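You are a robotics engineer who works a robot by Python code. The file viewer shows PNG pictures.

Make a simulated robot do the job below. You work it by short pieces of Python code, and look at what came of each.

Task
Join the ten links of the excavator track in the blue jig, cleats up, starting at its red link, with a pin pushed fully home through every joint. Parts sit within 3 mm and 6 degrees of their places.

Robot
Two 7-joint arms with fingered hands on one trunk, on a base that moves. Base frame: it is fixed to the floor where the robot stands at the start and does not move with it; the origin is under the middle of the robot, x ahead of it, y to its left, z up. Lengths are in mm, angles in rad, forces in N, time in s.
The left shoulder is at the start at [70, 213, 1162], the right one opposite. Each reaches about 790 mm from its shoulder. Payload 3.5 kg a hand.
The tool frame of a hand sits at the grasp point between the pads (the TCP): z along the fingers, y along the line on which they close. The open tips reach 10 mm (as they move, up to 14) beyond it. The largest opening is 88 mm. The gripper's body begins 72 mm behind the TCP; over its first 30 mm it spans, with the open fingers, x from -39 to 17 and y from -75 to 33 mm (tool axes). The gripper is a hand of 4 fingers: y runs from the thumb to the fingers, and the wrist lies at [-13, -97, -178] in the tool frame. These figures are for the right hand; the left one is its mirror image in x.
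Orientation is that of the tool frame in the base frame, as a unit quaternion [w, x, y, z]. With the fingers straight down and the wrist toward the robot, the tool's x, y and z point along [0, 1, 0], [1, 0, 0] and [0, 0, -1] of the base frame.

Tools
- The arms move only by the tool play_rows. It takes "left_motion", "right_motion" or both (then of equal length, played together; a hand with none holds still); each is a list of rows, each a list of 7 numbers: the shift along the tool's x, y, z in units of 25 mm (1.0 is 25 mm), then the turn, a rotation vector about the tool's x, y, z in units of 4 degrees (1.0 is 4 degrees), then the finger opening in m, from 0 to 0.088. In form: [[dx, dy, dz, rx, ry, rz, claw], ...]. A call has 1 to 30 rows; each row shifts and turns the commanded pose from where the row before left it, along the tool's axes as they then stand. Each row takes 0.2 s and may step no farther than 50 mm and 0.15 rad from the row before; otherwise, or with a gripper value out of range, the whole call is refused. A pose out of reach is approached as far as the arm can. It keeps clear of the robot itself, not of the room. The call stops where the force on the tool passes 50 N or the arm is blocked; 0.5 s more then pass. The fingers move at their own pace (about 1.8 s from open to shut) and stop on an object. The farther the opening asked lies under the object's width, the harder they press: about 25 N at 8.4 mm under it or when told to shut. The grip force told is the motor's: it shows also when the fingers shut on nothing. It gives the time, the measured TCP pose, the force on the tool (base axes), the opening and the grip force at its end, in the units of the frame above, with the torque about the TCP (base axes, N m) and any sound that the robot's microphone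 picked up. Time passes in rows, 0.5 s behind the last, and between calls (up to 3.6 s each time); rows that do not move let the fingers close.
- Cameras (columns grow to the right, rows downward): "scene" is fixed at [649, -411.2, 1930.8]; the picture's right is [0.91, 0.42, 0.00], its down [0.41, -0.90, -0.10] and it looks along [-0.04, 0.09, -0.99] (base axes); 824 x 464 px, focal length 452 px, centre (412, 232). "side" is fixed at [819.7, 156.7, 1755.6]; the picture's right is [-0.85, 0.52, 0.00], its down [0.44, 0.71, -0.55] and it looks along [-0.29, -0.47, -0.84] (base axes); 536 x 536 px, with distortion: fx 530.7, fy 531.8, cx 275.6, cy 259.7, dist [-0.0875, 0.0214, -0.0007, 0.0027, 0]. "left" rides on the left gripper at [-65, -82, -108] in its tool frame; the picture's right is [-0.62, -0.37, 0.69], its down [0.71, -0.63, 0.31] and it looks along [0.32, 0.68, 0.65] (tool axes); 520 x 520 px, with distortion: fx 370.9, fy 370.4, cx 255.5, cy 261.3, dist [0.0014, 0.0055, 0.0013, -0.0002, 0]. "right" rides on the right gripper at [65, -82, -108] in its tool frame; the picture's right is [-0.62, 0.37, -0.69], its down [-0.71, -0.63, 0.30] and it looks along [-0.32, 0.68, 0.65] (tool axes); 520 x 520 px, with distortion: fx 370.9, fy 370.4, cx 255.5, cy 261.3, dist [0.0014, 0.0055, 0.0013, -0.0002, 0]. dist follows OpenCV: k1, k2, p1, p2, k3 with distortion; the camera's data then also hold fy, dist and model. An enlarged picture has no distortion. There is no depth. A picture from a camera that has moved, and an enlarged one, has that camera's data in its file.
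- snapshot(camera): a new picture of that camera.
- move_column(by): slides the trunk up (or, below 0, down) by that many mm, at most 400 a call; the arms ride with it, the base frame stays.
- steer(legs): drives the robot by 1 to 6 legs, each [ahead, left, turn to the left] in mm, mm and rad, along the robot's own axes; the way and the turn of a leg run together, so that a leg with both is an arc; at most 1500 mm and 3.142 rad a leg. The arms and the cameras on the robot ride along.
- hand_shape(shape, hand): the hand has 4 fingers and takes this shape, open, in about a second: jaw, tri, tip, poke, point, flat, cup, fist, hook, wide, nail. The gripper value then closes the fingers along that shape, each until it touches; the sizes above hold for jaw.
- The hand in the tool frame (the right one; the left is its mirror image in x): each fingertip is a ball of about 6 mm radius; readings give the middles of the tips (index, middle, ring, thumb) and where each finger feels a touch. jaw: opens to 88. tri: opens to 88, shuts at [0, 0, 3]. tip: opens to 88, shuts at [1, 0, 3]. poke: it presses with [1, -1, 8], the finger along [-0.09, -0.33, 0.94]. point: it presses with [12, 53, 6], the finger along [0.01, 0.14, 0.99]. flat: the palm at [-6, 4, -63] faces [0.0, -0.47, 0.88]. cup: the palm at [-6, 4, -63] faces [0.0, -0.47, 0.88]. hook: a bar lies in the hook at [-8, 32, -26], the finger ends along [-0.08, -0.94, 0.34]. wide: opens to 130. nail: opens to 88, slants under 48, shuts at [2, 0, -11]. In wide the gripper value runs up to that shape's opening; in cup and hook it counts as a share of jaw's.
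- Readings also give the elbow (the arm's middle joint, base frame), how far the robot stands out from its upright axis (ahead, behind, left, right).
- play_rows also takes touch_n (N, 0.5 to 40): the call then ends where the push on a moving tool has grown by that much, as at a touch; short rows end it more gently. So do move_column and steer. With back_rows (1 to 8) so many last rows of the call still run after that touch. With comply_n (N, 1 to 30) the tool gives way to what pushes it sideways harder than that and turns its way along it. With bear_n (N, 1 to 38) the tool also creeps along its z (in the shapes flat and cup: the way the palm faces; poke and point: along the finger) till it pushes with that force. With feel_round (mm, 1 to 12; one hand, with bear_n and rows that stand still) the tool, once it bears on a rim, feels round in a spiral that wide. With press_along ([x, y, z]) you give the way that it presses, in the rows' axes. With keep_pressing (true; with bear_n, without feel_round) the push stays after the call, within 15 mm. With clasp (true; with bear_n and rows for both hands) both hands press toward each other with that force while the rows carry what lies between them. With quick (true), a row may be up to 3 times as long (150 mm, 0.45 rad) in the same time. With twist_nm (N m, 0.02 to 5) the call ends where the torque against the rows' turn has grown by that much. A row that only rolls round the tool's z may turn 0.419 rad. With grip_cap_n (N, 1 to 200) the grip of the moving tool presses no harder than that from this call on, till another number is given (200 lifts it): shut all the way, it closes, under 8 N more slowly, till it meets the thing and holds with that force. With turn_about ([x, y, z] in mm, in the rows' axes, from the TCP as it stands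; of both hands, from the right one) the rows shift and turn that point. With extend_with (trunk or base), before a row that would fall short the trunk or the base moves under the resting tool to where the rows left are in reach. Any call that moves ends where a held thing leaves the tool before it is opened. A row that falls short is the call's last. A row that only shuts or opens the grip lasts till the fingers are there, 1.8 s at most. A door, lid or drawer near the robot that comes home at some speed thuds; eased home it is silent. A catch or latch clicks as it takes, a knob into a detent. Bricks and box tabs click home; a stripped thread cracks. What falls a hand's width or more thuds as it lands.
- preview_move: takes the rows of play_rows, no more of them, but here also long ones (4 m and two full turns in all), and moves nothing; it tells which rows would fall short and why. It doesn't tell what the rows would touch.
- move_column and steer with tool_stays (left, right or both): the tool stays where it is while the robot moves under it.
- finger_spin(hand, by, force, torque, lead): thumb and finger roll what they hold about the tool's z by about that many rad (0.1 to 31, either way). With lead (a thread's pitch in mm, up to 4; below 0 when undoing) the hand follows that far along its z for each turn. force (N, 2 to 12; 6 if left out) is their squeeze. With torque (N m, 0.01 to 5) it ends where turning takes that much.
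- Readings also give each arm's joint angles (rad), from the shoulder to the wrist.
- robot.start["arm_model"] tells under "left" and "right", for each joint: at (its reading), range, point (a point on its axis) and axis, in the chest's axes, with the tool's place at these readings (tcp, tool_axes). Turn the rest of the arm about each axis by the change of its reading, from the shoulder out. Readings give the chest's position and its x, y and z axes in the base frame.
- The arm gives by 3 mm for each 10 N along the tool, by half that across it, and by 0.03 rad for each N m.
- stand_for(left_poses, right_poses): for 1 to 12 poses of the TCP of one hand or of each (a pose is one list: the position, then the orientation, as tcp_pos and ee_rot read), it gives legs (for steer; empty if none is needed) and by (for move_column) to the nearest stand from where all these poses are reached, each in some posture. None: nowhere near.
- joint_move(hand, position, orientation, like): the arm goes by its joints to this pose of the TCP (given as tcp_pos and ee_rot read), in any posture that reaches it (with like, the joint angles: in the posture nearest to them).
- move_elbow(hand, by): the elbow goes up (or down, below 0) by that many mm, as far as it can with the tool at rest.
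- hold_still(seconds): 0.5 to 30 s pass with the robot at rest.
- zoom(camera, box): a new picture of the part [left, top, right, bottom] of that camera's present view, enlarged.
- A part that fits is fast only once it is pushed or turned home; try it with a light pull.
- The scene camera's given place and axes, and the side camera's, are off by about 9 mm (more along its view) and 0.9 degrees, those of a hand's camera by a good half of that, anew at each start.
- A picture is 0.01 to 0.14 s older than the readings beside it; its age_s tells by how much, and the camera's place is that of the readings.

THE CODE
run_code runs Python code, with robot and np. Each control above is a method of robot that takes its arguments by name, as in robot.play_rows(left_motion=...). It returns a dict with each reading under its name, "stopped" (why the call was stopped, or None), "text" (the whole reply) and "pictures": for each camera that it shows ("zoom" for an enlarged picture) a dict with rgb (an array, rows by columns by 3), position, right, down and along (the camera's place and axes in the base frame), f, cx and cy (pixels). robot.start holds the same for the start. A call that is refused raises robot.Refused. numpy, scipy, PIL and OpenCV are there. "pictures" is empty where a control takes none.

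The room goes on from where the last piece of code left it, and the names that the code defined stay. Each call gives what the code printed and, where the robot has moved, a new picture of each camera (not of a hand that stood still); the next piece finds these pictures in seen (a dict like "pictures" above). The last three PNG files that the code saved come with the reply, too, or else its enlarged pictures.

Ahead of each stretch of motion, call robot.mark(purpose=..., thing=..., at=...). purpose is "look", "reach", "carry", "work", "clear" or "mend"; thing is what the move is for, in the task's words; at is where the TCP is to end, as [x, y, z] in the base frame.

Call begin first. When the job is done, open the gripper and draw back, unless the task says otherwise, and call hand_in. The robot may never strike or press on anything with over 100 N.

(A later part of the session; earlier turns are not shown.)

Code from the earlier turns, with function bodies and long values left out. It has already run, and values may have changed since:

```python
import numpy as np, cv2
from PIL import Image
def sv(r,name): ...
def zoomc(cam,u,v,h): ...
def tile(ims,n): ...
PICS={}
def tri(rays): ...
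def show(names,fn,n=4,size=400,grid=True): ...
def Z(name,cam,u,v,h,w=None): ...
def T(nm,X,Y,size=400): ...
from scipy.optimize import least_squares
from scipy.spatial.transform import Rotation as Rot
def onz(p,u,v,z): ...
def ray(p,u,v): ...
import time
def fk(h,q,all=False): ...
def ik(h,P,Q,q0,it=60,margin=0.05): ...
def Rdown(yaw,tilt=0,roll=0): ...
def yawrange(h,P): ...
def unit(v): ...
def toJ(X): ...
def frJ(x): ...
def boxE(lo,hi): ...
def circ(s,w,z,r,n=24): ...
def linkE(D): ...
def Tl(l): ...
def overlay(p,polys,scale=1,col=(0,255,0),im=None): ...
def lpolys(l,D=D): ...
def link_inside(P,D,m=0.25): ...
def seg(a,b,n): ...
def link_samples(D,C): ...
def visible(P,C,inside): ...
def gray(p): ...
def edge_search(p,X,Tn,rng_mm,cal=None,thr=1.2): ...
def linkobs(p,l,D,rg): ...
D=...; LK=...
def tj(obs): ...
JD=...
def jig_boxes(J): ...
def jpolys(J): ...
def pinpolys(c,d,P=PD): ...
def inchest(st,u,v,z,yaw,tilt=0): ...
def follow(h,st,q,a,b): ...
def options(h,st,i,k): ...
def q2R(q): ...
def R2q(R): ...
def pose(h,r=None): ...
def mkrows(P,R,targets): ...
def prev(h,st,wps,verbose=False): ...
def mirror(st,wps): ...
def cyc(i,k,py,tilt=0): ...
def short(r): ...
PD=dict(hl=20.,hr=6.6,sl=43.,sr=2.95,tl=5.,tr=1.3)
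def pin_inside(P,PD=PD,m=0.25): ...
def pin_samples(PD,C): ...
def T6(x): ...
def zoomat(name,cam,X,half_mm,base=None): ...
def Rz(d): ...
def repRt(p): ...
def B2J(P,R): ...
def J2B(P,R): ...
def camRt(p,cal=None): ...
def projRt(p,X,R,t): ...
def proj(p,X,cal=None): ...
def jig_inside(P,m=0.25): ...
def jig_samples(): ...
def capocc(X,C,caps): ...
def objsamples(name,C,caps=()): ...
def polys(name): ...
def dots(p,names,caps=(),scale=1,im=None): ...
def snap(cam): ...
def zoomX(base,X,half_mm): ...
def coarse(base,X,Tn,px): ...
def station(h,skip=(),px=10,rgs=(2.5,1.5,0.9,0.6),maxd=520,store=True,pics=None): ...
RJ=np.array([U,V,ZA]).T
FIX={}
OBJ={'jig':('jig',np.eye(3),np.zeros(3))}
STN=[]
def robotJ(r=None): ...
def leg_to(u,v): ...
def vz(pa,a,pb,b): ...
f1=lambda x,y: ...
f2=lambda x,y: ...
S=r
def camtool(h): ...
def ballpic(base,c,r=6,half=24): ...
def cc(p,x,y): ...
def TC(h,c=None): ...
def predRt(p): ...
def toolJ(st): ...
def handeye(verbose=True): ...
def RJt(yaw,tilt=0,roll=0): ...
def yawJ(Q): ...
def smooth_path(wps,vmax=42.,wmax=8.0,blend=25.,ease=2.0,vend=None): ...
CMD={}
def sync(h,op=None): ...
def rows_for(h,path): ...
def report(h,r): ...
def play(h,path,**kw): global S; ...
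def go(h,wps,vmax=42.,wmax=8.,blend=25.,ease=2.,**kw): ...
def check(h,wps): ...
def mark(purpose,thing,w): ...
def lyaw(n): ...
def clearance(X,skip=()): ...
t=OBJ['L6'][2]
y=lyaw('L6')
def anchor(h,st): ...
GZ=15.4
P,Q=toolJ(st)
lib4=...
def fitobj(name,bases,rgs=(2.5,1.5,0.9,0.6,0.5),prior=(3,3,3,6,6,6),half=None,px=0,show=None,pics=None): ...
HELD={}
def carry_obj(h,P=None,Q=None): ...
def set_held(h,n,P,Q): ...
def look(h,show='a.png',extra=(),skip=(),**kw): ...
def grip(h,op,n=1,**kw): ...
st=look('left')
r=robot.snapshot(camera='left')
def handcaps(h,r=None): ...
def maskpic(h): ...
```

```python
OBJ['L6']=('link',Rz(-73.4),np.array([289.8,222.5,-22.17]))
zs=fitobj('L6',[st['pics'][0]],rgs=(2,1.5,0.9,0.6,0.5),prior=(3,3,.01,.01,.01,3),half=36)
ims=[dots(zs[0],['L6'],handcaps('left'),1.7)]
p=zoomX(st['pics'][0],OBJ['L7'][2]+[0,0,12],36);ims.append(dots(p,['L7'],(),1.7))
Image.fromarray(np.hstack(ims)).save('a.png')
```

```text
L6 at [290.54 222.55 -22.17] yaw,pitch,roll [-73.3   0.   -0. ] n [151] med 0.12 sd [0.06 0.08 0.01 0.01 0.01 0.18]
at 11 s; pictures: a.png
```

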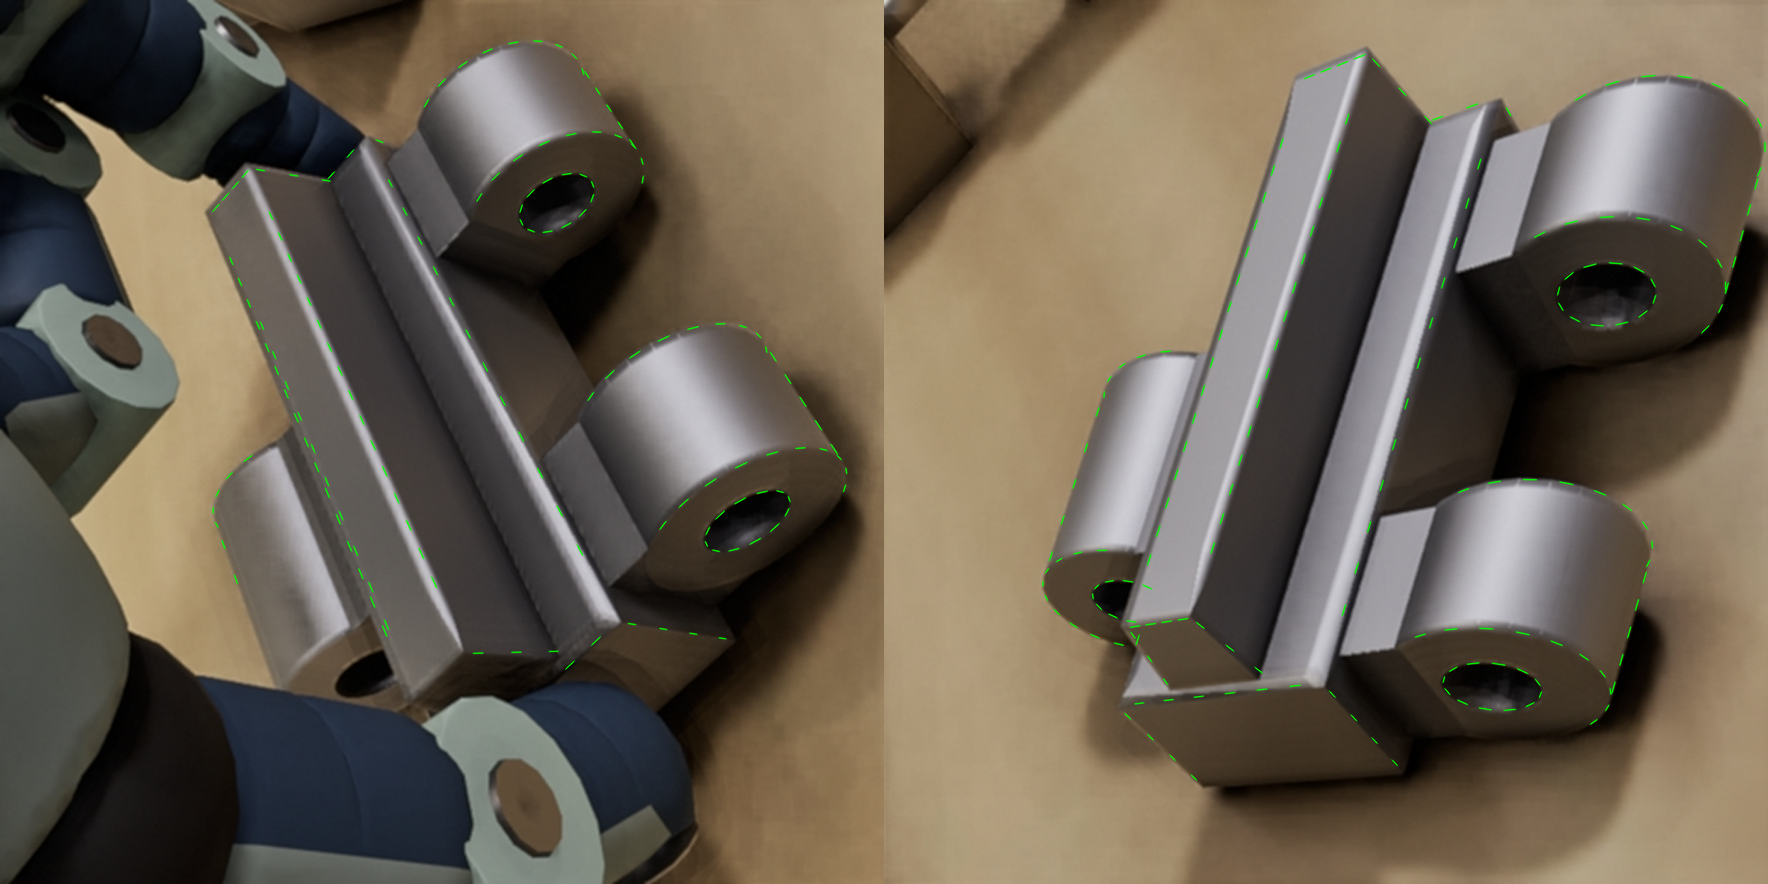

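```python
lib5=r'''
def rseg(A,B,n1,n2,r,C,n,top=True):
    A=np.array(A,float);B=np.array(B,float);n1=unit(n1);n2=unit(n2);e=unit(B-A);d=C-(A+B)/2;d=unit(d-e*(d@e))
    if n1@d>0 and n2@d>0: o=-r*n1 if top else -0.3*r*(n1+n2)
    else:
        ns=np.cross(e,d);ns=ns if ns@(n1+n2)>0 else -ns;o=-r*(n1+n2)/(1+n1@n2)+r*ns
        if n1@d<=0 and n2@d<=0:o=-1.0*(n1+n2)
    return seg(A+o,B+o,n)
def link_samples(D,C):
    S_=[];bs,bw,bh,ct,cw,chh,cb,rb,rc,rk=[D[k] for k in['bs','bw','bh','ct','cw','chh','cb','rb','rc','rk']];up=[0,0,1]
    for g in(-1,1):
        nc=[g*(chh-bh),0,cb-ct]
        S_+=[rseg([g*ct,-cw,chh],[g*ct,cw,chh],up,nc,rc,C,14),rseg([-ct,g*cw,chh],[ct,g*cw,chh],up,[0,g,0],rc,C,5),rseg([g*bs,-bw,bh],[g*bs,bw,bh],up,[g,0,0],rb,C,12),rseg([-bs,g*bw,bh],[bs,g*bw,bh],up,[0,g,0],rb,C,8)]
        for g2 in(-1,1): S_+=[rseg([g*bs,g2*bw,2],[g*bs,g2*bw,bh],[g,0,0],[0,g2,0],rb,C,5,False),rseg([g*cb,g2*cw,bh],[g*ct,g2*cw,chh],nc,[0,g2,0],rc,C,4,False)]
    for s,w0,w1 in((-D['p'],-D['kc'],D['kc']),(D['p'],D['f0'],D['f1']),(D['p'],-D['f1'],-D['f0'])):
        t=np.radians(np.linspace(-40,110,12));sg=np.sign(s)
        for w,out in((w0,-1),(w1,1)):
            front=out*(C[1]-w)>0;rr=D['kr']-(rk if front else 0.3*rk);ww=w-(0 if front else out*0.3*rk)
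            S_.append((np.c_[s+sg*rr*np.cos(t),np.full(len(t),ww),D['kz']+rr*np.sin(t)],np.c_[-sg*np.sin(t),0*t,np.cos(t)]))
            if out*(C[1]-w)/np.linalg.norm(C)>0.25:
                t2=np.linspace(0,2*np.pi,18,endpoint=False)
                S_.append((np.c_[s+D['hr']*np.cos(t2),np.full(18,w),D['kz']+D['hr']*np.sin(t2)],np.c_[-np.sin(t2),0*t2,np.cos(t2)]))
        d=np.array([C[0]-s,C[2]-D['kz']]);L=np.linalg.norm(d);d/=L;n=np.array([d[1],-d[0]]);n=n if n[0]*sg>0 else -n;n=unit(n+d*D['kr']/L)
        S_.append(seg([s+n[0]*D['kr'],w0,D['kz']+n[1]*D['kr']],[s+n[0]*D['kr'],w1,D['kz']+n[1]*D['kr']],9))
    return np.vstack([a for a,b in S_]),np.vstack([b for a,b in S_])
def link_inside(P,D,m=0.4):
    s,w,z=P[...,0],np.abs(P[...,1]),P[...,2]
    ins=(np.abs(s)<D['bs']-m)&(w<D['bw']-m)&(z<D['bh']-m)&(z>0)
    hw=D['cb']+(D['ct']-D['cb'])*(z-D['bh'])/(D['chh']-D['bh'])
    ins|=(np.abs(s)<hw-m)&(w<D['cw']-m)&(z>D['bh']-1)&(z<D['chh']-m)
    kc=(w<D['kc']-m);kf=(w>D['f0']+m)&(w<D['f1']-m)
    ins|=kc&(((s+D['p'])**2+(z-D['kz'])**2<(D['kr']-m)**2)|((s>-D['p']+4)&(s<0)&(z<15)&(z>1)))
    ins|=kf&(((s-D['p'])**2+(z-D['kz'])**2<(D['kr']-m)**2)|((s<D['p']-4)&(s>0)&(z<15)&(z>1)))
    return ins
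'''
open('lib5.txt','w').write(lib5);exec(lib5)
D.update(bh=17.,rb=0.8,rc=0.5,rk=0.3,ct=3.0,chh=25.4,kr=8.15,bs=9.25,bw=25.15);DK=list(D)
L6now=OBJ['L6'];OBJ['L6']=('link',RJ.T@Tl(LK[6])[0],toJ(LK[6][:3]))
use=[STN[i] for i in(0,1,2,4,5,6)]
groups=[(s_['pics'][1:],s_['R'],s_['t'],s_) for s_ in use]
for c in('scene','side'):
    pl=[PICS[('ls%d' if c=='scene' else 'ld%d')%i] for i in range(11)]+[PICS[n] for n in (['s0','s1','s2','s3'] if c=='scene' else ['d0','d1','d2','d3','d4','d5'])]+[PICS['p%d%s'%(j,c)] for j in range(10)]
    groups.append((pl,*FIX[c],None))
LN=['L%d'%i for i in range(10)]+['red'];PNn=['P%d'%j for j in range(10)]
for rg in(0.7,0.5):
    ob=[]
    for gi,(pl,R,t,s_) in enumerate(groups):
        caps=handcaps('left',s_['S'])+handcaps('right',s_['S']) if s_ else ()
        for n in LN+PNn+['jig']:
            ty,Ro,to=OBJ[n];Cl=(t-to)@Ro
            if ty!='jig' and (to-t)@R[:,2]<40:continue
            P,Tn=link_samples(D,Cl) if ty=='link' else pin_samples(PD,Cl) if ty=='pin' else jig_samples()
            Pv=objsamples(n,t,caps)[0];vis=(np.abs(P[:,None]-Pv[None]).sum(2).min(1)<1e-6) if len(Pv) else np.zeros(len(P),bool)
            X=P@Ro.T+to;vis&=(X-t)@R[:,2]>25
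            for p in pl:
                p['Rt']=(R,t);q=proj(p,X);Hh,Ww=p['rgb'].shape[:2];k=vis&(q[:,0]>12)&(q[:,0]<Ww-12)&(q[:,1]>12)&(q[:,1]<Hh-12)
                if k.sum()<4:continue
                vis&=~k;e,nn,ok,pm=edge_search(p,X[k],Tn[k]@Ro.T,rg);ob.append((gi,n,p,Cl,np.where(k)[0][ok],e[ok],nn[ok],pm,len(P)))
    nD=len(DK);nG=len(groups)
    def unpack(x):
        Dd=dict(zip(DK,x[:nD]));G=x[nD:nD+6*nG].reshape(-1,6);Lx=x[nD+6*nG:nD+6*nG+33].reshape(-1,3);Px=x[nD+6*nG+33:-3].reshape(-1,2);zz=x[-3:]
        Cm=[(R@Rot.from_rotvec(g[:3]/1000).as_matrix(),t+R@g[3:]) for (pl,R,t,_),g in zip(groups,G)]
        O={'jig':OBJ['jig']}
        for n,l in zip(LN,Lx):O[n]=('link',Rz(l[2])@OBJ[n][1],OBJ[n][2]+[l[0],l[1],zz[0] if n!='red' else zz[1]])
        for n,l in zip(PNn,Px):O[n]=('pin',OBJ[n][1],OBJ[n][2]+[l[0],l[1],zz[2]])
        return Dd,Cm,O
    cache={}
    def res(x):
        Dd,Cm,O=unpack(x);r=[];kD=x[:nD].tobytes()
        for gi,n,p,Cl,idx,e,nn,pm,N in ob:
            ty,Ro,to=O[n];key=(kD if ty=='link' else 0,gi,n)
            if key not in cache:cache[key]=(link_samples(Dd,Cl) if ty=='link' else pin_samples(PD,Cl) if ty=='pin' else jig_samples())[0]
            P=cache[key]
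            r.append(((projRt(p,P[idx]@Ro.T+to,*Cm[gi])-e)*nn).sum(1)/pm/np.hypot(0.09,0.6/pm) if len(P)==N else np.zeros(len(idx)))
        r.append((x[:nD]-[D[k] for k in DK])/0.15);r.append([(OBJ['red'][2][2]+x[-2])/0.01])
        return np.concatenate(r)
    s=least_squares(res,np.r_[[D[k] for k in DK],np.zeros(6*nG+33+20+3)],loss='cauchy',x_scale='jac',max_nfev=8)
    Dd,Cm,O=unpack(s.x);D.update(Dd);OBJ.update(O);groups=[(g[0],*c,g[3]) for g,c in zip(groups,Cm)]
    print({k:round(float(v),2) for k,v in D.items()},np.median(np.abs(s.fun)))
for (pl,R,t,s_),c in zip(groups,[None]*6+['scene','side']):
    if s_:print(t-s_['t']);s_['R'],s_['t']=R,t
    else:print(c,t-FIX[c][1]);FIX[c]=(R,t)
for n in LN+PNn:print(n,OBJ[n][2],'%.1f'%lyaw(n))
OBJ['L6']=L6now
```

```text
{'bs': 9.24, 'bw': 25.06, 'bh': 16.18, 'ct': 2.86, 'cb': 4.42, 'cw': 24.02, 'chh': 25.19, 'p': 18.16, 'kr': 8.04, 'kz': 8.54, 'kc': 9.63, 'f0': 10.54, 'f1': 22.15, 'hr': 3.35, 'rb': -0.11, 'rc': -0.03, 'rk': 0.09} 0.6256458335839765
{'bs': 9.21, 'bw': 25.03, 'bh': 15.96, 'ct': 2.86, 'cb': 4.23, 'cw': 24.01, 'chh': 24.79, 'p': 18.15, 'kr': 8.02, 'kz': 8.52, 'kc': 9.64, 'f0': 10.53, 'f1': 22.14, 'hr': 3.35, 'rb': -0.33, 'rc': -0.44, 'rk': 0.08} 0.5515511915216827
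[ 0.64  0.64 -0.46]
[0.06 0.78 0.01]
[-0.    0.17 -0.62]
[ 0.17 -0.26 -0.87]
[-0.16  0.13 -0.38]
[-0.16  0.06 -0.32]
scene [ 0.86 -0.16 -1.19]
side [-0.5   0.63 -2.1 ]
L0 [-107.97  237.35  -22.53] -0.9
L1 [-34.45 254.45 -22.53] -140.2
L2 [ 35.45 126.59 -22.53] 106.4
L3 [141.82 144.22 -22.53] -116.8
L4 [ 69.75 235.24 -22.53] -158.1
L5 [198.72 239.35 -22.53] 17.1
L6 [291.13 222.74 -22.53] -73.3
L7 [357.19 134.84 -22.53] -129.7
L8 [366.41 223.28 -22.53] 69.7
L9 [488.4  282.81 -22.53] 153.2
red [24.61 29.08 -0.13] -0.0
P0 [-45.96  14.01  -5.41] 90.0
P1 [-86.29  14.01  -5.41] 90.0
P2 [-126.59   14.06   -5.41] 90.0
P3 [-45.93 135.64  -5.41] 90.0
P4 [-86.25 135.61  -5.41] 90.0
P5 [457.94  13.95  -5.41] 90.0
P6 [498.31  13.87  -5.41] 90.0
P7 [538.6   13.87  -5.41] 90.0
P8 [457.96 135.36  -5.41] 90.0
P9 [498.29 135.35  -5.41] 90.0
at 11 s; pictures: none, as the robot has not moved
```

```python
lib6=r'''
def fitobj(name,bases,prior=(2,2,2,4,6,4),half=None,show=None,starts=7,rgs=(1.6,1.0,0.7,0.5,0.4),quiet=False,pics=None):
    ty,R0,t0=OBJ[name];caps=handcaps('left')+handcaps('right');prior=np.array(prior,float)
    c0=np.array([0,0,12.]) if ty=='link' else np.array([-12.,0,0])
    cen=t0+R0@(np.array([0,0,12.]) if ty=='link' else np.array([11.,0,0]))
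    zs=pics or [z for z in(zoomX(b,cen,half or 38) for b in bases) if z is not None];rg_=np.random.default_rng(1);out=[]
    def step(R,t,x):
        R2=R@Rot.from_rotvec(np.radians(x[3:])).as_matrix();return R2,t+R@c0+R@x[:3]-R2@c0
    for k in range(starts):
        R,t=step(R0,t0,rg_.normal(size=6)*np.minimum(prior,[1.5,1.5,1.5,4,4,4])*(0.7 if k else 0))
        for it,rg in enumerate(rgs if k%2==0 else (2.6,)+tuple(rgs)):
            OBJ[name]=(ty,R,t);ob=[];tot=0
            for p in zs:
                P,Tn=objsamples(name,camRt(p)[1],caps)
                if len(P)<3:continue
                e,nn,ok,pm=edge_search(p,P@R.T+t,Tn@R.T,rg,thr=0.6);ob.append((p,P[ok],e[ok],nn[ok],pm));tot+=len(P)
            def res(x):
                R2,t2=step(R,t,x)
                return np.concatenate([((proj(p,Pk@R2.T+t2)-e)*nn).sum(1)/pm/(0.28*rg) for p,Pk,e,nn,pm in ob]+[np.r_[R0.T@(t2+R2@c0-t0-R0@c0),np.degrees(Rot.from_matrix(R0.T@R2).as_rotvec())]/prior*1.5])
            s=least_squares(res,np.zeros(6),loss='cauchy',max_nfev=25);R,t=step(R,t,s.x)
        sc=(np.exp(-0.5*(s.fun[:-6]/1.2)**2).sum()-0.5*(s.fun[-6:]**2).sum())/tot
        out.append((sc,R,t,s,[len(o[1]) for o in ob]))
    out.sort(key=lambda o:-o[0]);sc,R,t,s,ns=out[0];OBJ[name]=(ty,R,t);sd=np.sqrt(np.diag(np.linalg.inv(s.jac.T@s.jac/3)))
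    if not quiet:print(name,'at',t,'yaw,pitch,roll',np.degrees(Rot.from_matrix(R).as_euler('ZYX')),'n',ns,'scores',np.array([o[0] for o in out[:4]]),'sd',sd)
    if show:
        ims=[]
        for p in zs:
            im=dots(p,[name],caps,1.4);h,w=im.shape[:2];ims.append(im[h//2-320:h//2+320,w//2-320:w//2+320])
        Image.fromarray(np.hstack(ims)).save(show)
    return zs
'''
open('lib6.txt','w').write(lib6);exec(lib6)
OBJ['L6']=('link',Rz(-73.4),np.array([289.8,222.5,-22.5]))
STN.pop();t0=time.time()
st=station('left',skip=['L6']);handeye(4);anchor('left',st)
zs=fitobj('L6',[st['pics'][0]],show='a.png');set_held('left','L6',*toolJ(st));print(time.time()-t0)
```

```text
left station n 652 med 0.090 tcp seen - predicted [-0.34 -0.35  0.13] rot deg [ 0.1   0.07 -0.07]
left cam in tool [ -71.75  -80.65 -105.91] rot [-0.09 -0.27 -0.14]
right cam in tool [  67.23  -83.32 -110.04] rot [-0.26 -0.04  0.26]
sd [1.52 0.98 1.52 0.52 0.45 0.52 1.98 1.52 1.94 0.97 0.84 1.   0.56 0.52 2.09 0.69 0.86 0.69 1.28]
BJ [ 543.94 -112.81  891.84] [-106.87   -0.      0.  ] scale 0.9908 epochs [-0.18 -0.41 -0.15 -0.4  -0.44  0.08]
[[-0.04 -0.45  0.22 -0.   -0.04 -0.  ]
 [ 0.34  0.09 -0.63 -0.1  -0.06  0.06]
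 [-0.15  0.    0.33  0.12  0.07  0.05]
 [-0.11 -0.14  0.14  0.05  0.03 -0.05]]
   seen - commanded [ 0.06  0.22 -0.42] [-0.11 -0.25 -0.02]
L6 at [290.43 222.53 -22.43] yaw,pitch,roll [-73.18   0.48  -0.1 ] n [188] scores [0.65 0.65 0.62 0.55] sd [0.1  0.16 0.22 0.21 0.38 0.14]
   in tool [ 0.09  0.27 15.74]
6.150962829589844
at 11 s; pictures: a.png
```

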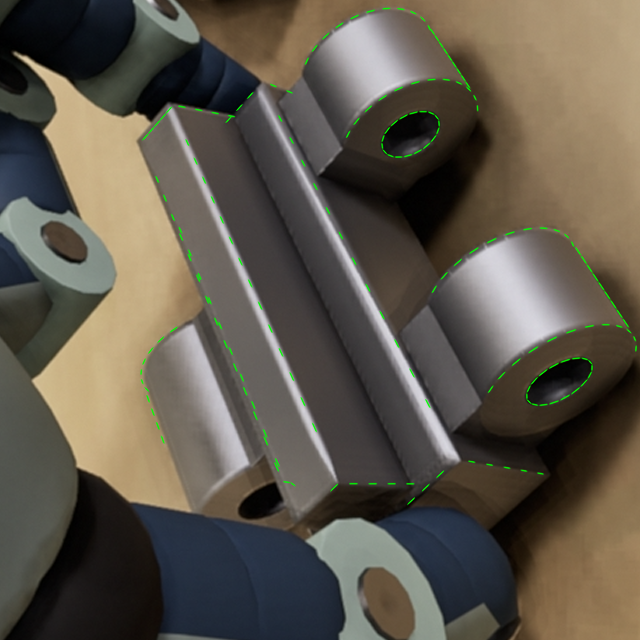

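```python
def tool_for(h,Robj,tobj,yaw0):
    n,Rr,tr=HELD[h];Q=Robj@Rr.T;return tobj-Q@tr,Q
def place_w(h,k,z,py,du=0,dv=0):
    """tool waypoint (z straight down) that puts the held link over place k, its hinge line along v"""
    n,Rr,tr=HELD[h];wl=RJt(py)@Rr[:,1];y=py-np.degrees(np.arctan2(-wl[0],wl[1]));Q=RJt(y)
    c=np.array([0,0,D['kz']]);P=np.array([JD['u0']+k*JD['pit']+du,29.0+dv,z])+c-Q@(tr+Rr@c)
    return [*P,y,0,CMD[h]['w'][5]]
w=CMD['left']['w'].copy();pw=place_w('left',1,20,0)
mark('carry','track link 1',place_w('left',1,0,0))
r=go('left',[[w[0],w[1],45,w[3],0,41],[pw[0],pw[1],62,pw[3],0,41],pw],vmax=36)
print(r['left_fingertips'],r['left_joint angles'])
st=look('left');handeye(2)
```

```text
t 14.8 left stop: None | J [62.23 29.17 36.08] yaw 0.0 | err [1.34 0.48 0.34] [-0.19  0.14  0.27] | F [ 0.09 -0.29 -0.9 ] | open 44.1 grip 8.7
   >> left_touch: [[-0.1, 23.6, 2.9], -, -, [-0.2, -25.9, 3.5]]
   >> left joints allow a turn about the tool's z of: [3.491, -3.84]
[[0.3, 28.5, 2.7], [6.9, -1.7, -49.2], [21.5, -3.8, -55.4], [-0.8, -29.4, 2.7]] [2.445, 0.942, 0.496, 2.391, 0.791, 0.492, -0.405]
left station n 980 med 0.103 tcp seen - predicted [ 0.12 -0.73  0.32] rot deg [-0.01  0.06 -0.01]
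   seen - commanded [ 1.46 -0.25  0.66] [-0.19  0.2   0.26]
L6 at [62.36 26.39 21.71] yaw,pitch,roll [ 0.27  1.68 -1.75] n [171] scores [0.63 0.62 0.62 0.62] sd [0.13 0.22 0.29 0.29 0.4  0.16]
   in tool [-0.07 -2.   14.7 ]
left cam in tool [ -71.47  -80.77 -105.9 ] rot [-0.03 -0.25 -0.08]
right cam in tool [  67.8   -83.57 -109.97] rot [-0.31 -0.01  0.3 ]
sd [1.09 0.85 1.12 0.5  0.36 0.48 1.78 1.46 1.71 0.85 0.76 0.86 0.55 0.49 1.42 0.48 0.56 0.67 0.99]
BJ [ 544.59 -112.66  891.76] [-106.94   -0.01    0.01] scale 0.9909 epochs [-0.41  0.13 -0.27 -0.45 -0.4   0.11]
[[-0.09 -0.11  0.1   0.05  0.03 -0.05]
 [ 0.   -0.23  0.24 -0.01  0.05 -0.01]]
at 15 s; pictures: scene, left, side, a.png
```

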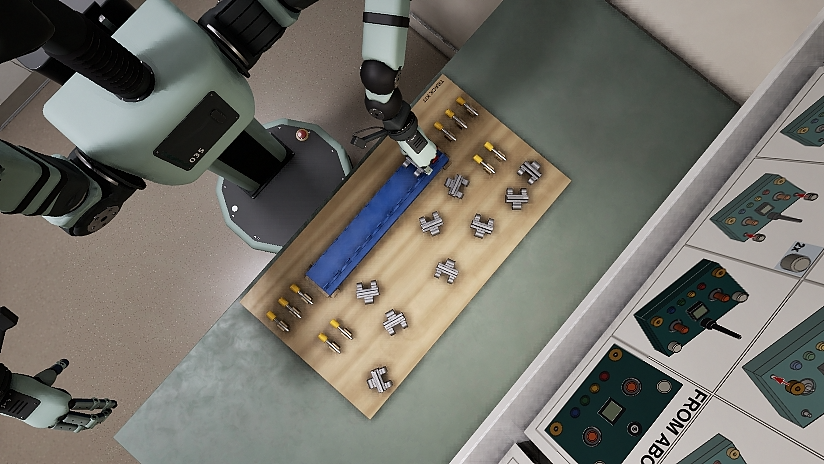

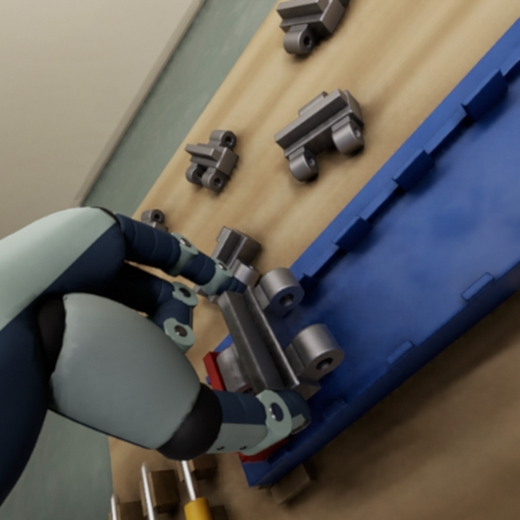

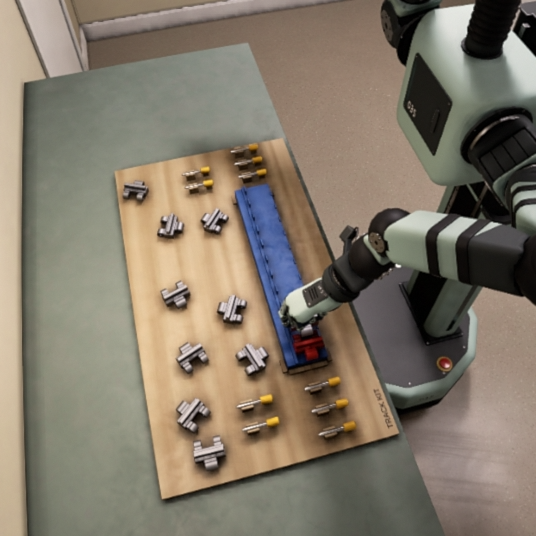

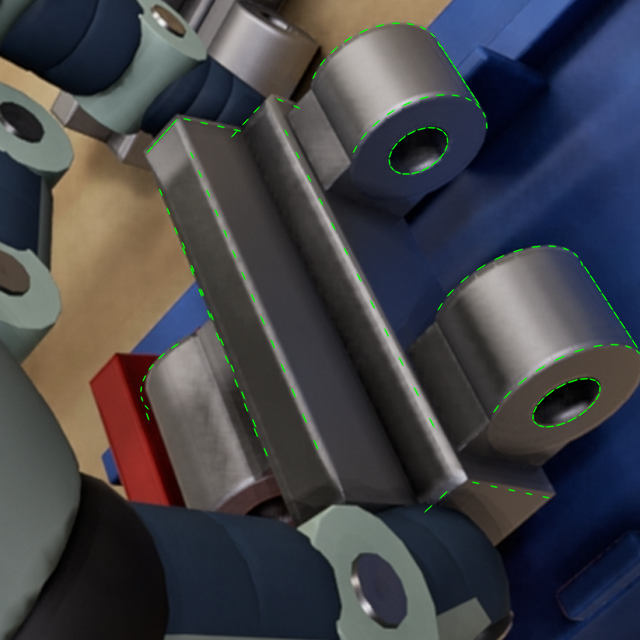

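```python
zs=fitobj('L6',[st['pics'][0],snap('side'),snap('scene')],show='a.png',half=45);set_held('left','L6',*toolJ(st))
Image.fromarray(np.hstack([dots(p,['red','jig'],handcaps('left'),1.4)[:640,-800:] for p in zs[1:]])).save('b.png')
```

```text
L6 at [61.55 28.24 19.66] yaw,pitch,roll [-0.43  1.54 -0.15] n [175, 46, 69] scores [0.56 0.56 0.56 0.56] sd [0.04 0.04 0.07 0.22 0.21 0.08]
   in tool [ 0.93 -0.14 16.75]
at 15 s; pictures: a.png, b.png
```

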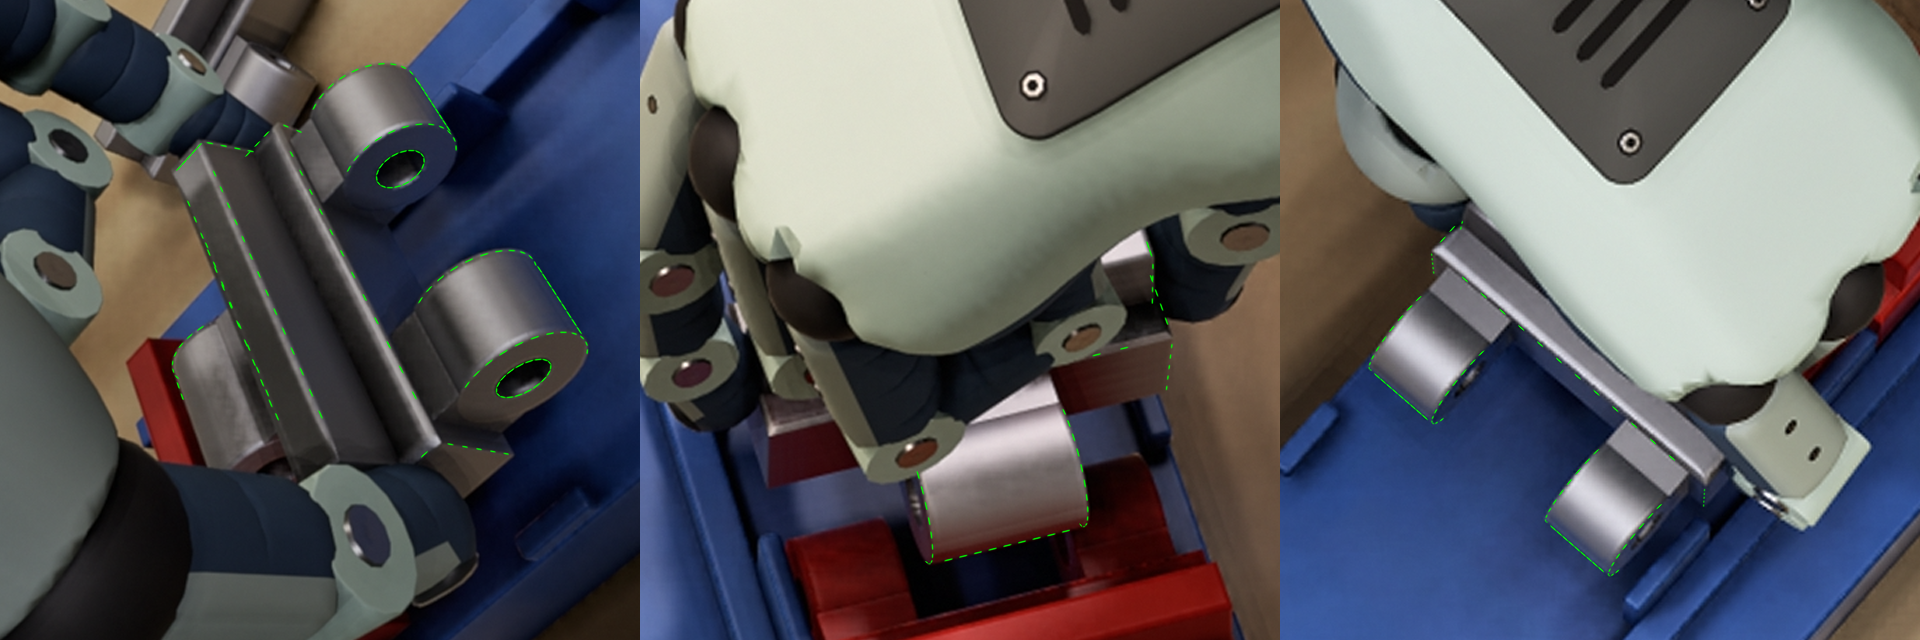

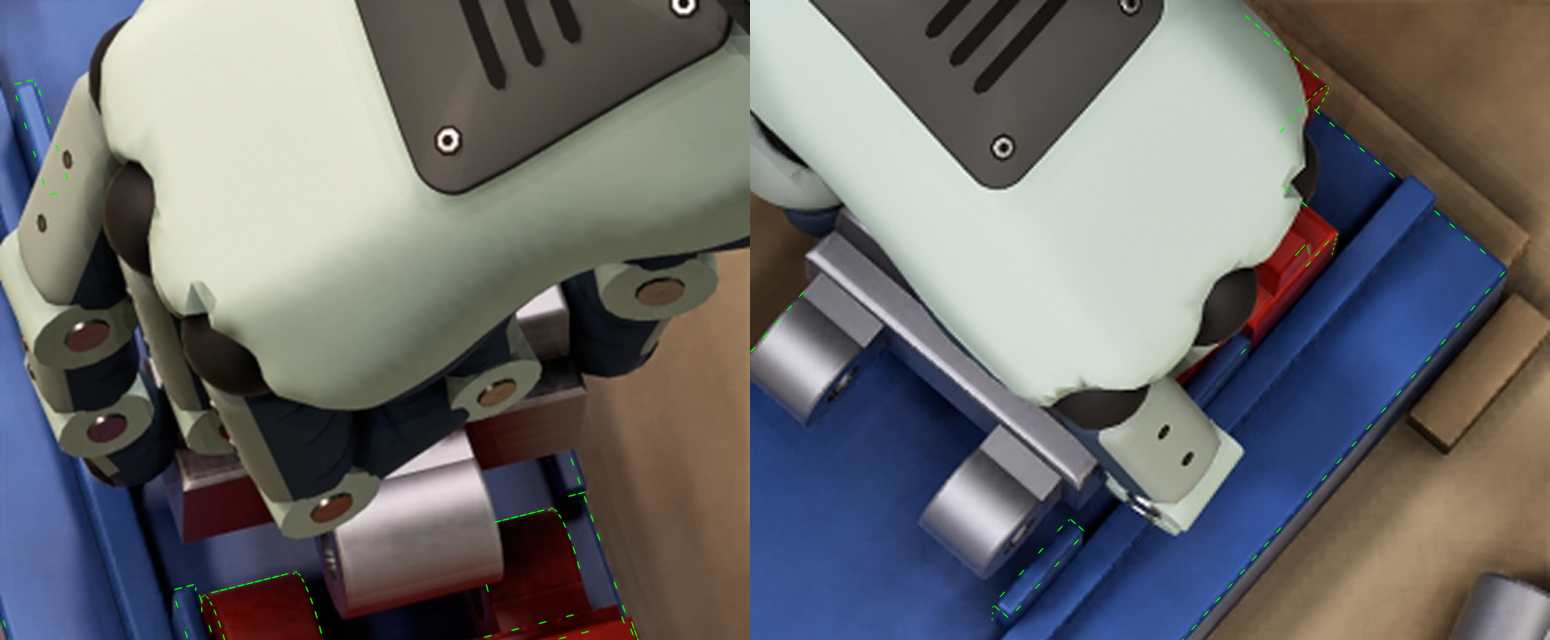

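```python
a=place_w('left',1,17.5,0);b=place_w('left',1,-1.5,0)
path=[a]+[np.array(a)+(np.array(b)-np.array(a))*t for t in (0.1,0.28,0.46,0.64,0.8,0.9,1.0)]
r=play('left',path,touch_n=3)
st=look('left',extra=('side','scene'),half=45)
```

```text
t 16.2 left stop: stopped in row 5 (left hand): the force on the tool changed by as much as was asked; the commanded pose now lies on the row's line, as far along as the tool got | J [61.14 30.46 29.8 ] yaw 0.5 | err [-0.49  1.3  14.55] [ 0.36 -0.26 -0.01] | F [ 0.43  0.65 -0.  ] | open 44.1 grip 7.6
   >> left_touch: [[0.2, 24.3, 3.0], -, -, [-0.5, -25.8, 1.9]]
   >> left joints allow a turn about the tool's z of: [3.491, -3.84]
   >> stopped in row 5 (left hand): the force on the tool changed by as much as was asked; the commanded pose now lies on the row's line, as far along as the tool got
left station n 958 med 0.088 tcp seen - predicted [ 0.41  0.55 -0.16] rot deg [0.03 0.07 0.04]
   seen - commanded [ 0.41  0.55 -0.16] [ 0.39 -0.2   0.04]
L6 at [59.58 30.9  13.57] yaw,pitch,roll [0.39 4.57 1.52] n [177, 42, 75] scores [0.63 0.63 0.63 0.62] sd [0.03 0.04 0.07 0.21 0.22 0.08]
   in tool [ 2.03 -0.21 16.06]
at 16 s; pictures: scene, left, side, a.png
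```

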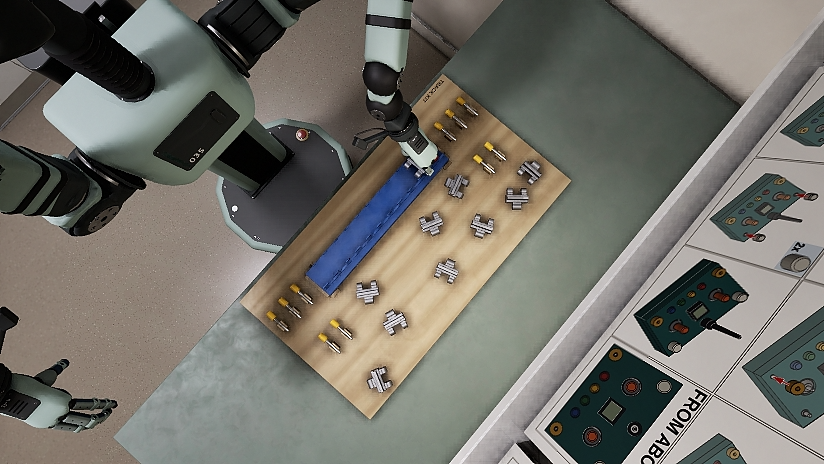

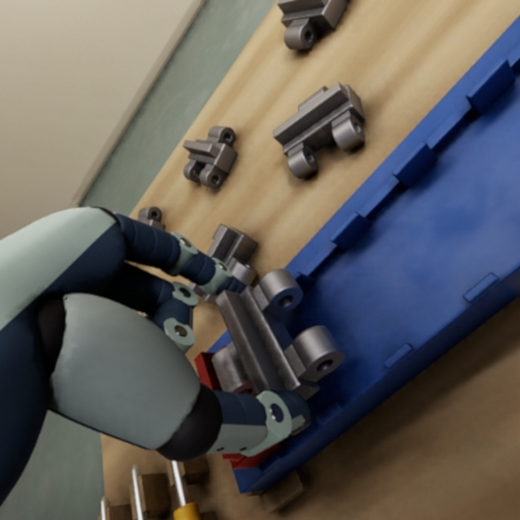

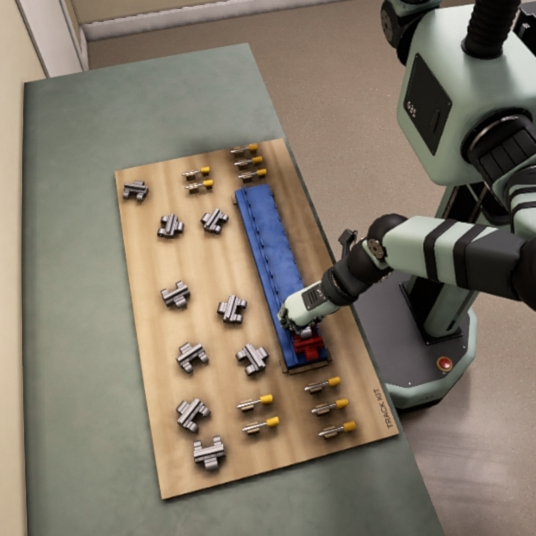

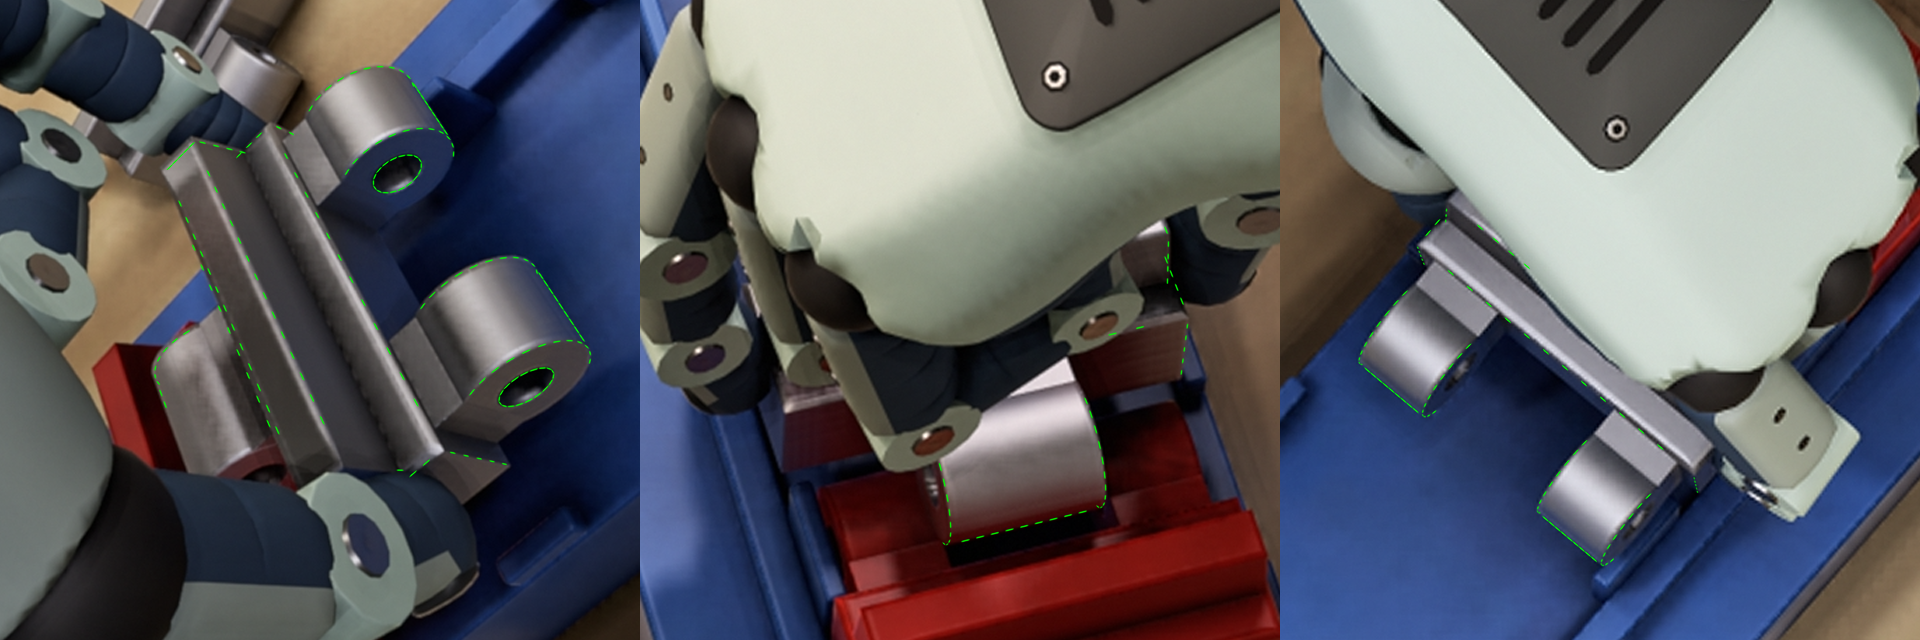

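```python
def place_w(h,k,z,py,du=0,dv=0,level=True):
    n,Rr,tr=HELD[h]
    def f(x): R=RJt(x[0],x[1])@Rr;return [R[0,1],R[2,0] if level else x[1]]
    y,tl=least_squares(f,[py,0]).x;Q=RJt(y,tl)
    c=np.array([0,0,D['kz']]);P=np.array([JD['u0']+k*JD['pit']+du,29.0+dv,z])+c-Q@(tr+Rr@c)
    return np.array([*P,y,tl,CMD[h]['w'][5]])
def link_err(n,k):
    _,R,t=OBJ[n];c=t+R@[0,0,D['kz']];e=c-[JD['u0']+k*JD['pit'],29.0,D['kz']]
    print('   link %d off its place by'%k,e,'knuckle',c-R[:,0]*D['p']-[JD['u0']+(k-.5)*JD['pit'],29.0,D['kz']]);return e
LOG=[]
link_err('L6',1);a=place_w('left',1,15.5,0);print(CMD['left']['w'],a)
r=play('left',[(CMD['left']['w']+a)/2,a]);print(r['left_joint angles'])
st=look('left',extra=('side','scene'),half=45);link_err('L6',1)
```

```text
link 1 off its place by [-0.64  1.67 13.54] knuckle [-0.58  1.55 14.98]
[61.55 31.01 29.64  0.56  0.   41.  ] [61.59 29.38 31.68  0.2  -4.77 41.  ]
t 17.7 left stop: None | J [60.14 26.46 31.92] yaw 0.1 | err [-1.44 -2.92  0.24] [-0.17  0.32 -0.12] | F [0.46 0.56 0.2 ] | open 43.4 grip 7.4
   >> left_touch: [[0.2, 24.3, 3.8], -, -, [-0.7, -25.0, 2.4]]
   >> left joints allow a turn about the tool's z of: [3.491, -4.014]
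[2.461, 1.063, 0.463, 2.375, 0.724, 0.466, -0.517]
left station n 1010 med 0.096 tcp seen - predicted [0.64 1.59 0.3 ] rot deg [ 0.08 -0.03 -0.01]
   seen - commanded [-0.8  -1.33  0.55] [-0.09  0.3  -0.13]
L6 at [60.31 28.46 15.9 ] yaw,pitch,roll [ 0.44 -1.42  0.57] n [178, 30, 107] scores [0.67 0.67 0.67 0.67] sd [0.03 0.03 0.06 0.2  0.17 0.07]
   in tool [ 1.75  0.43 16.24]
   link 1 off its place by [-0.8  -0.63 15.89] knuckle [-0.8  -0.77 15.44]
at 18 s; pictures: scene, left, side, a.png
```

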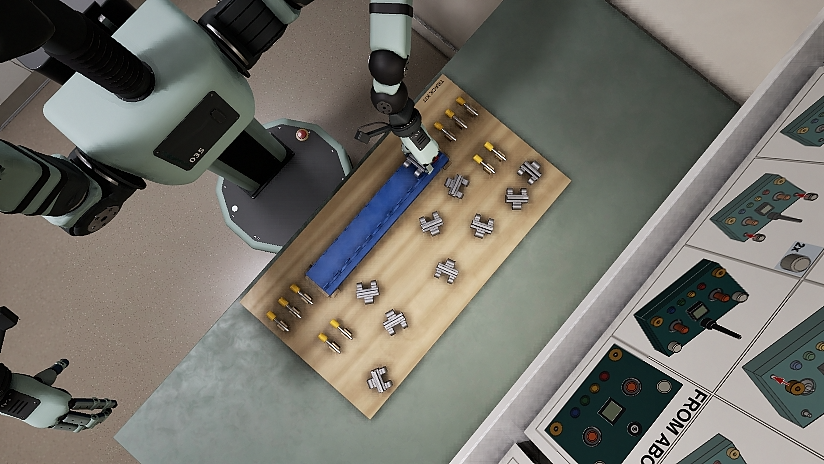

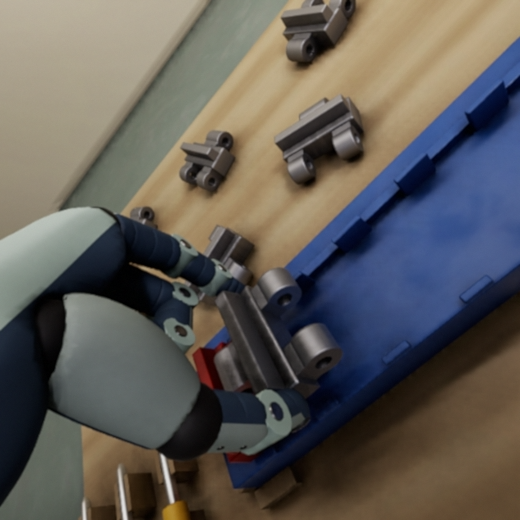

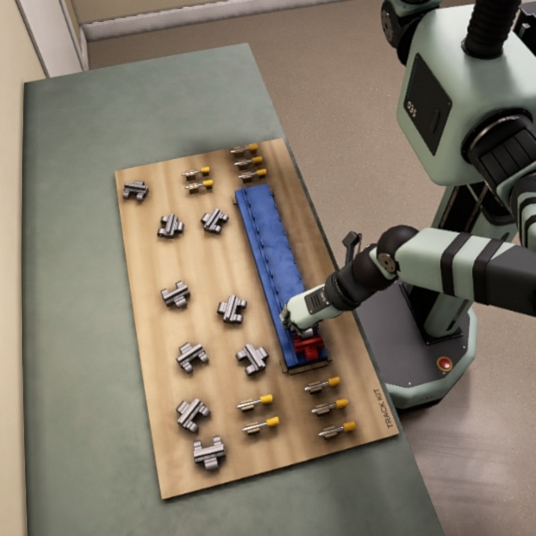

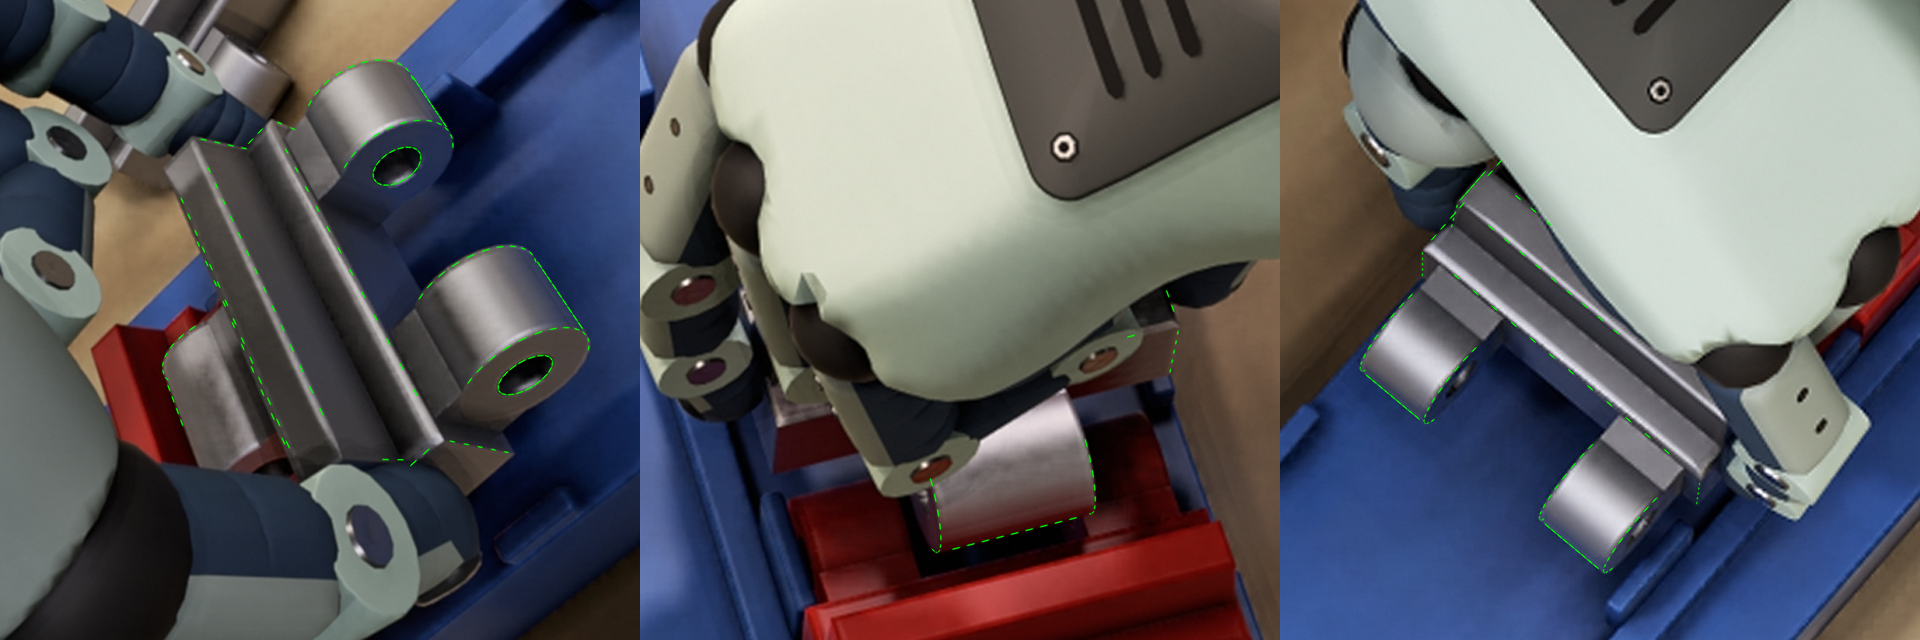

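```python
a=place_w('left',1,14.5,0,dv=-0.6,level=False);a[4]=CMD['left']['w'][4]+0.7;w=CMD['left']['w']
a=place_w('left',1,14.5,0,dv=-0.6);b=place_w('left',1,-1.5,0,dv=-0.8);print(w,a)
path=[a]+[a+(b-a)*t for t in (0.12,0.28,0.46,0.64,0.8,0.9,1.0)]
r=play('left',path,touch_n=5);print(r['left_joint angles'])
st=look('left',extra=('side','scene'),half=45);link_err('L6',1)
```

```text
[60.78 28.05 32.22  0.07 -4.77 41.  ] [61.78 28.06 30.81 -0.36 -3.05 41.  ]
t 19.6 left stop: None | J [61.78 26.96 15.47] yaw -0.4 | err [ 0.01 -0.9   0.66] [-0.02 -0.06 -0.03] | F [-1.2  1.2  2.5] | open 44.1 grip 9.0
   >> left_touch: [[-0.6, 24.3, 3.1], -, -, [1.5, -25.1, 1.9]]
   >> left joints allow a turn about the tool's z of: [3.491, -4.014]
[2.386, 1.03, 0.459, 2.365, 0.681, 0.527, -0.538]
left station n 915 med 0.097 tcp seen - predicted [ 0.01  0.85 -0.3 ] rot deg [-0.03  0.1  -0.05]
   seen - commanded [ 0.02 -0.05  0.35] [-0.05  0.04 -0.08]
L6 at [60.65 28.42 -0.08] yaw,pitch,roll [-0.82  0.53  0.03] n [179, 19, 83] scores [0.61 0.61 0.61 0.6 ] sd [0.04 0.04 0.08 0.2  0.21 0.08]
   in tool [ 1.95  0.62 15.16]
   link 1 off its place by [-0.17 -0.59 -0.08] knuckle [-0.17 -0.33  0.09]
at 20 s; pictures: scene, left, side, a.png
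```

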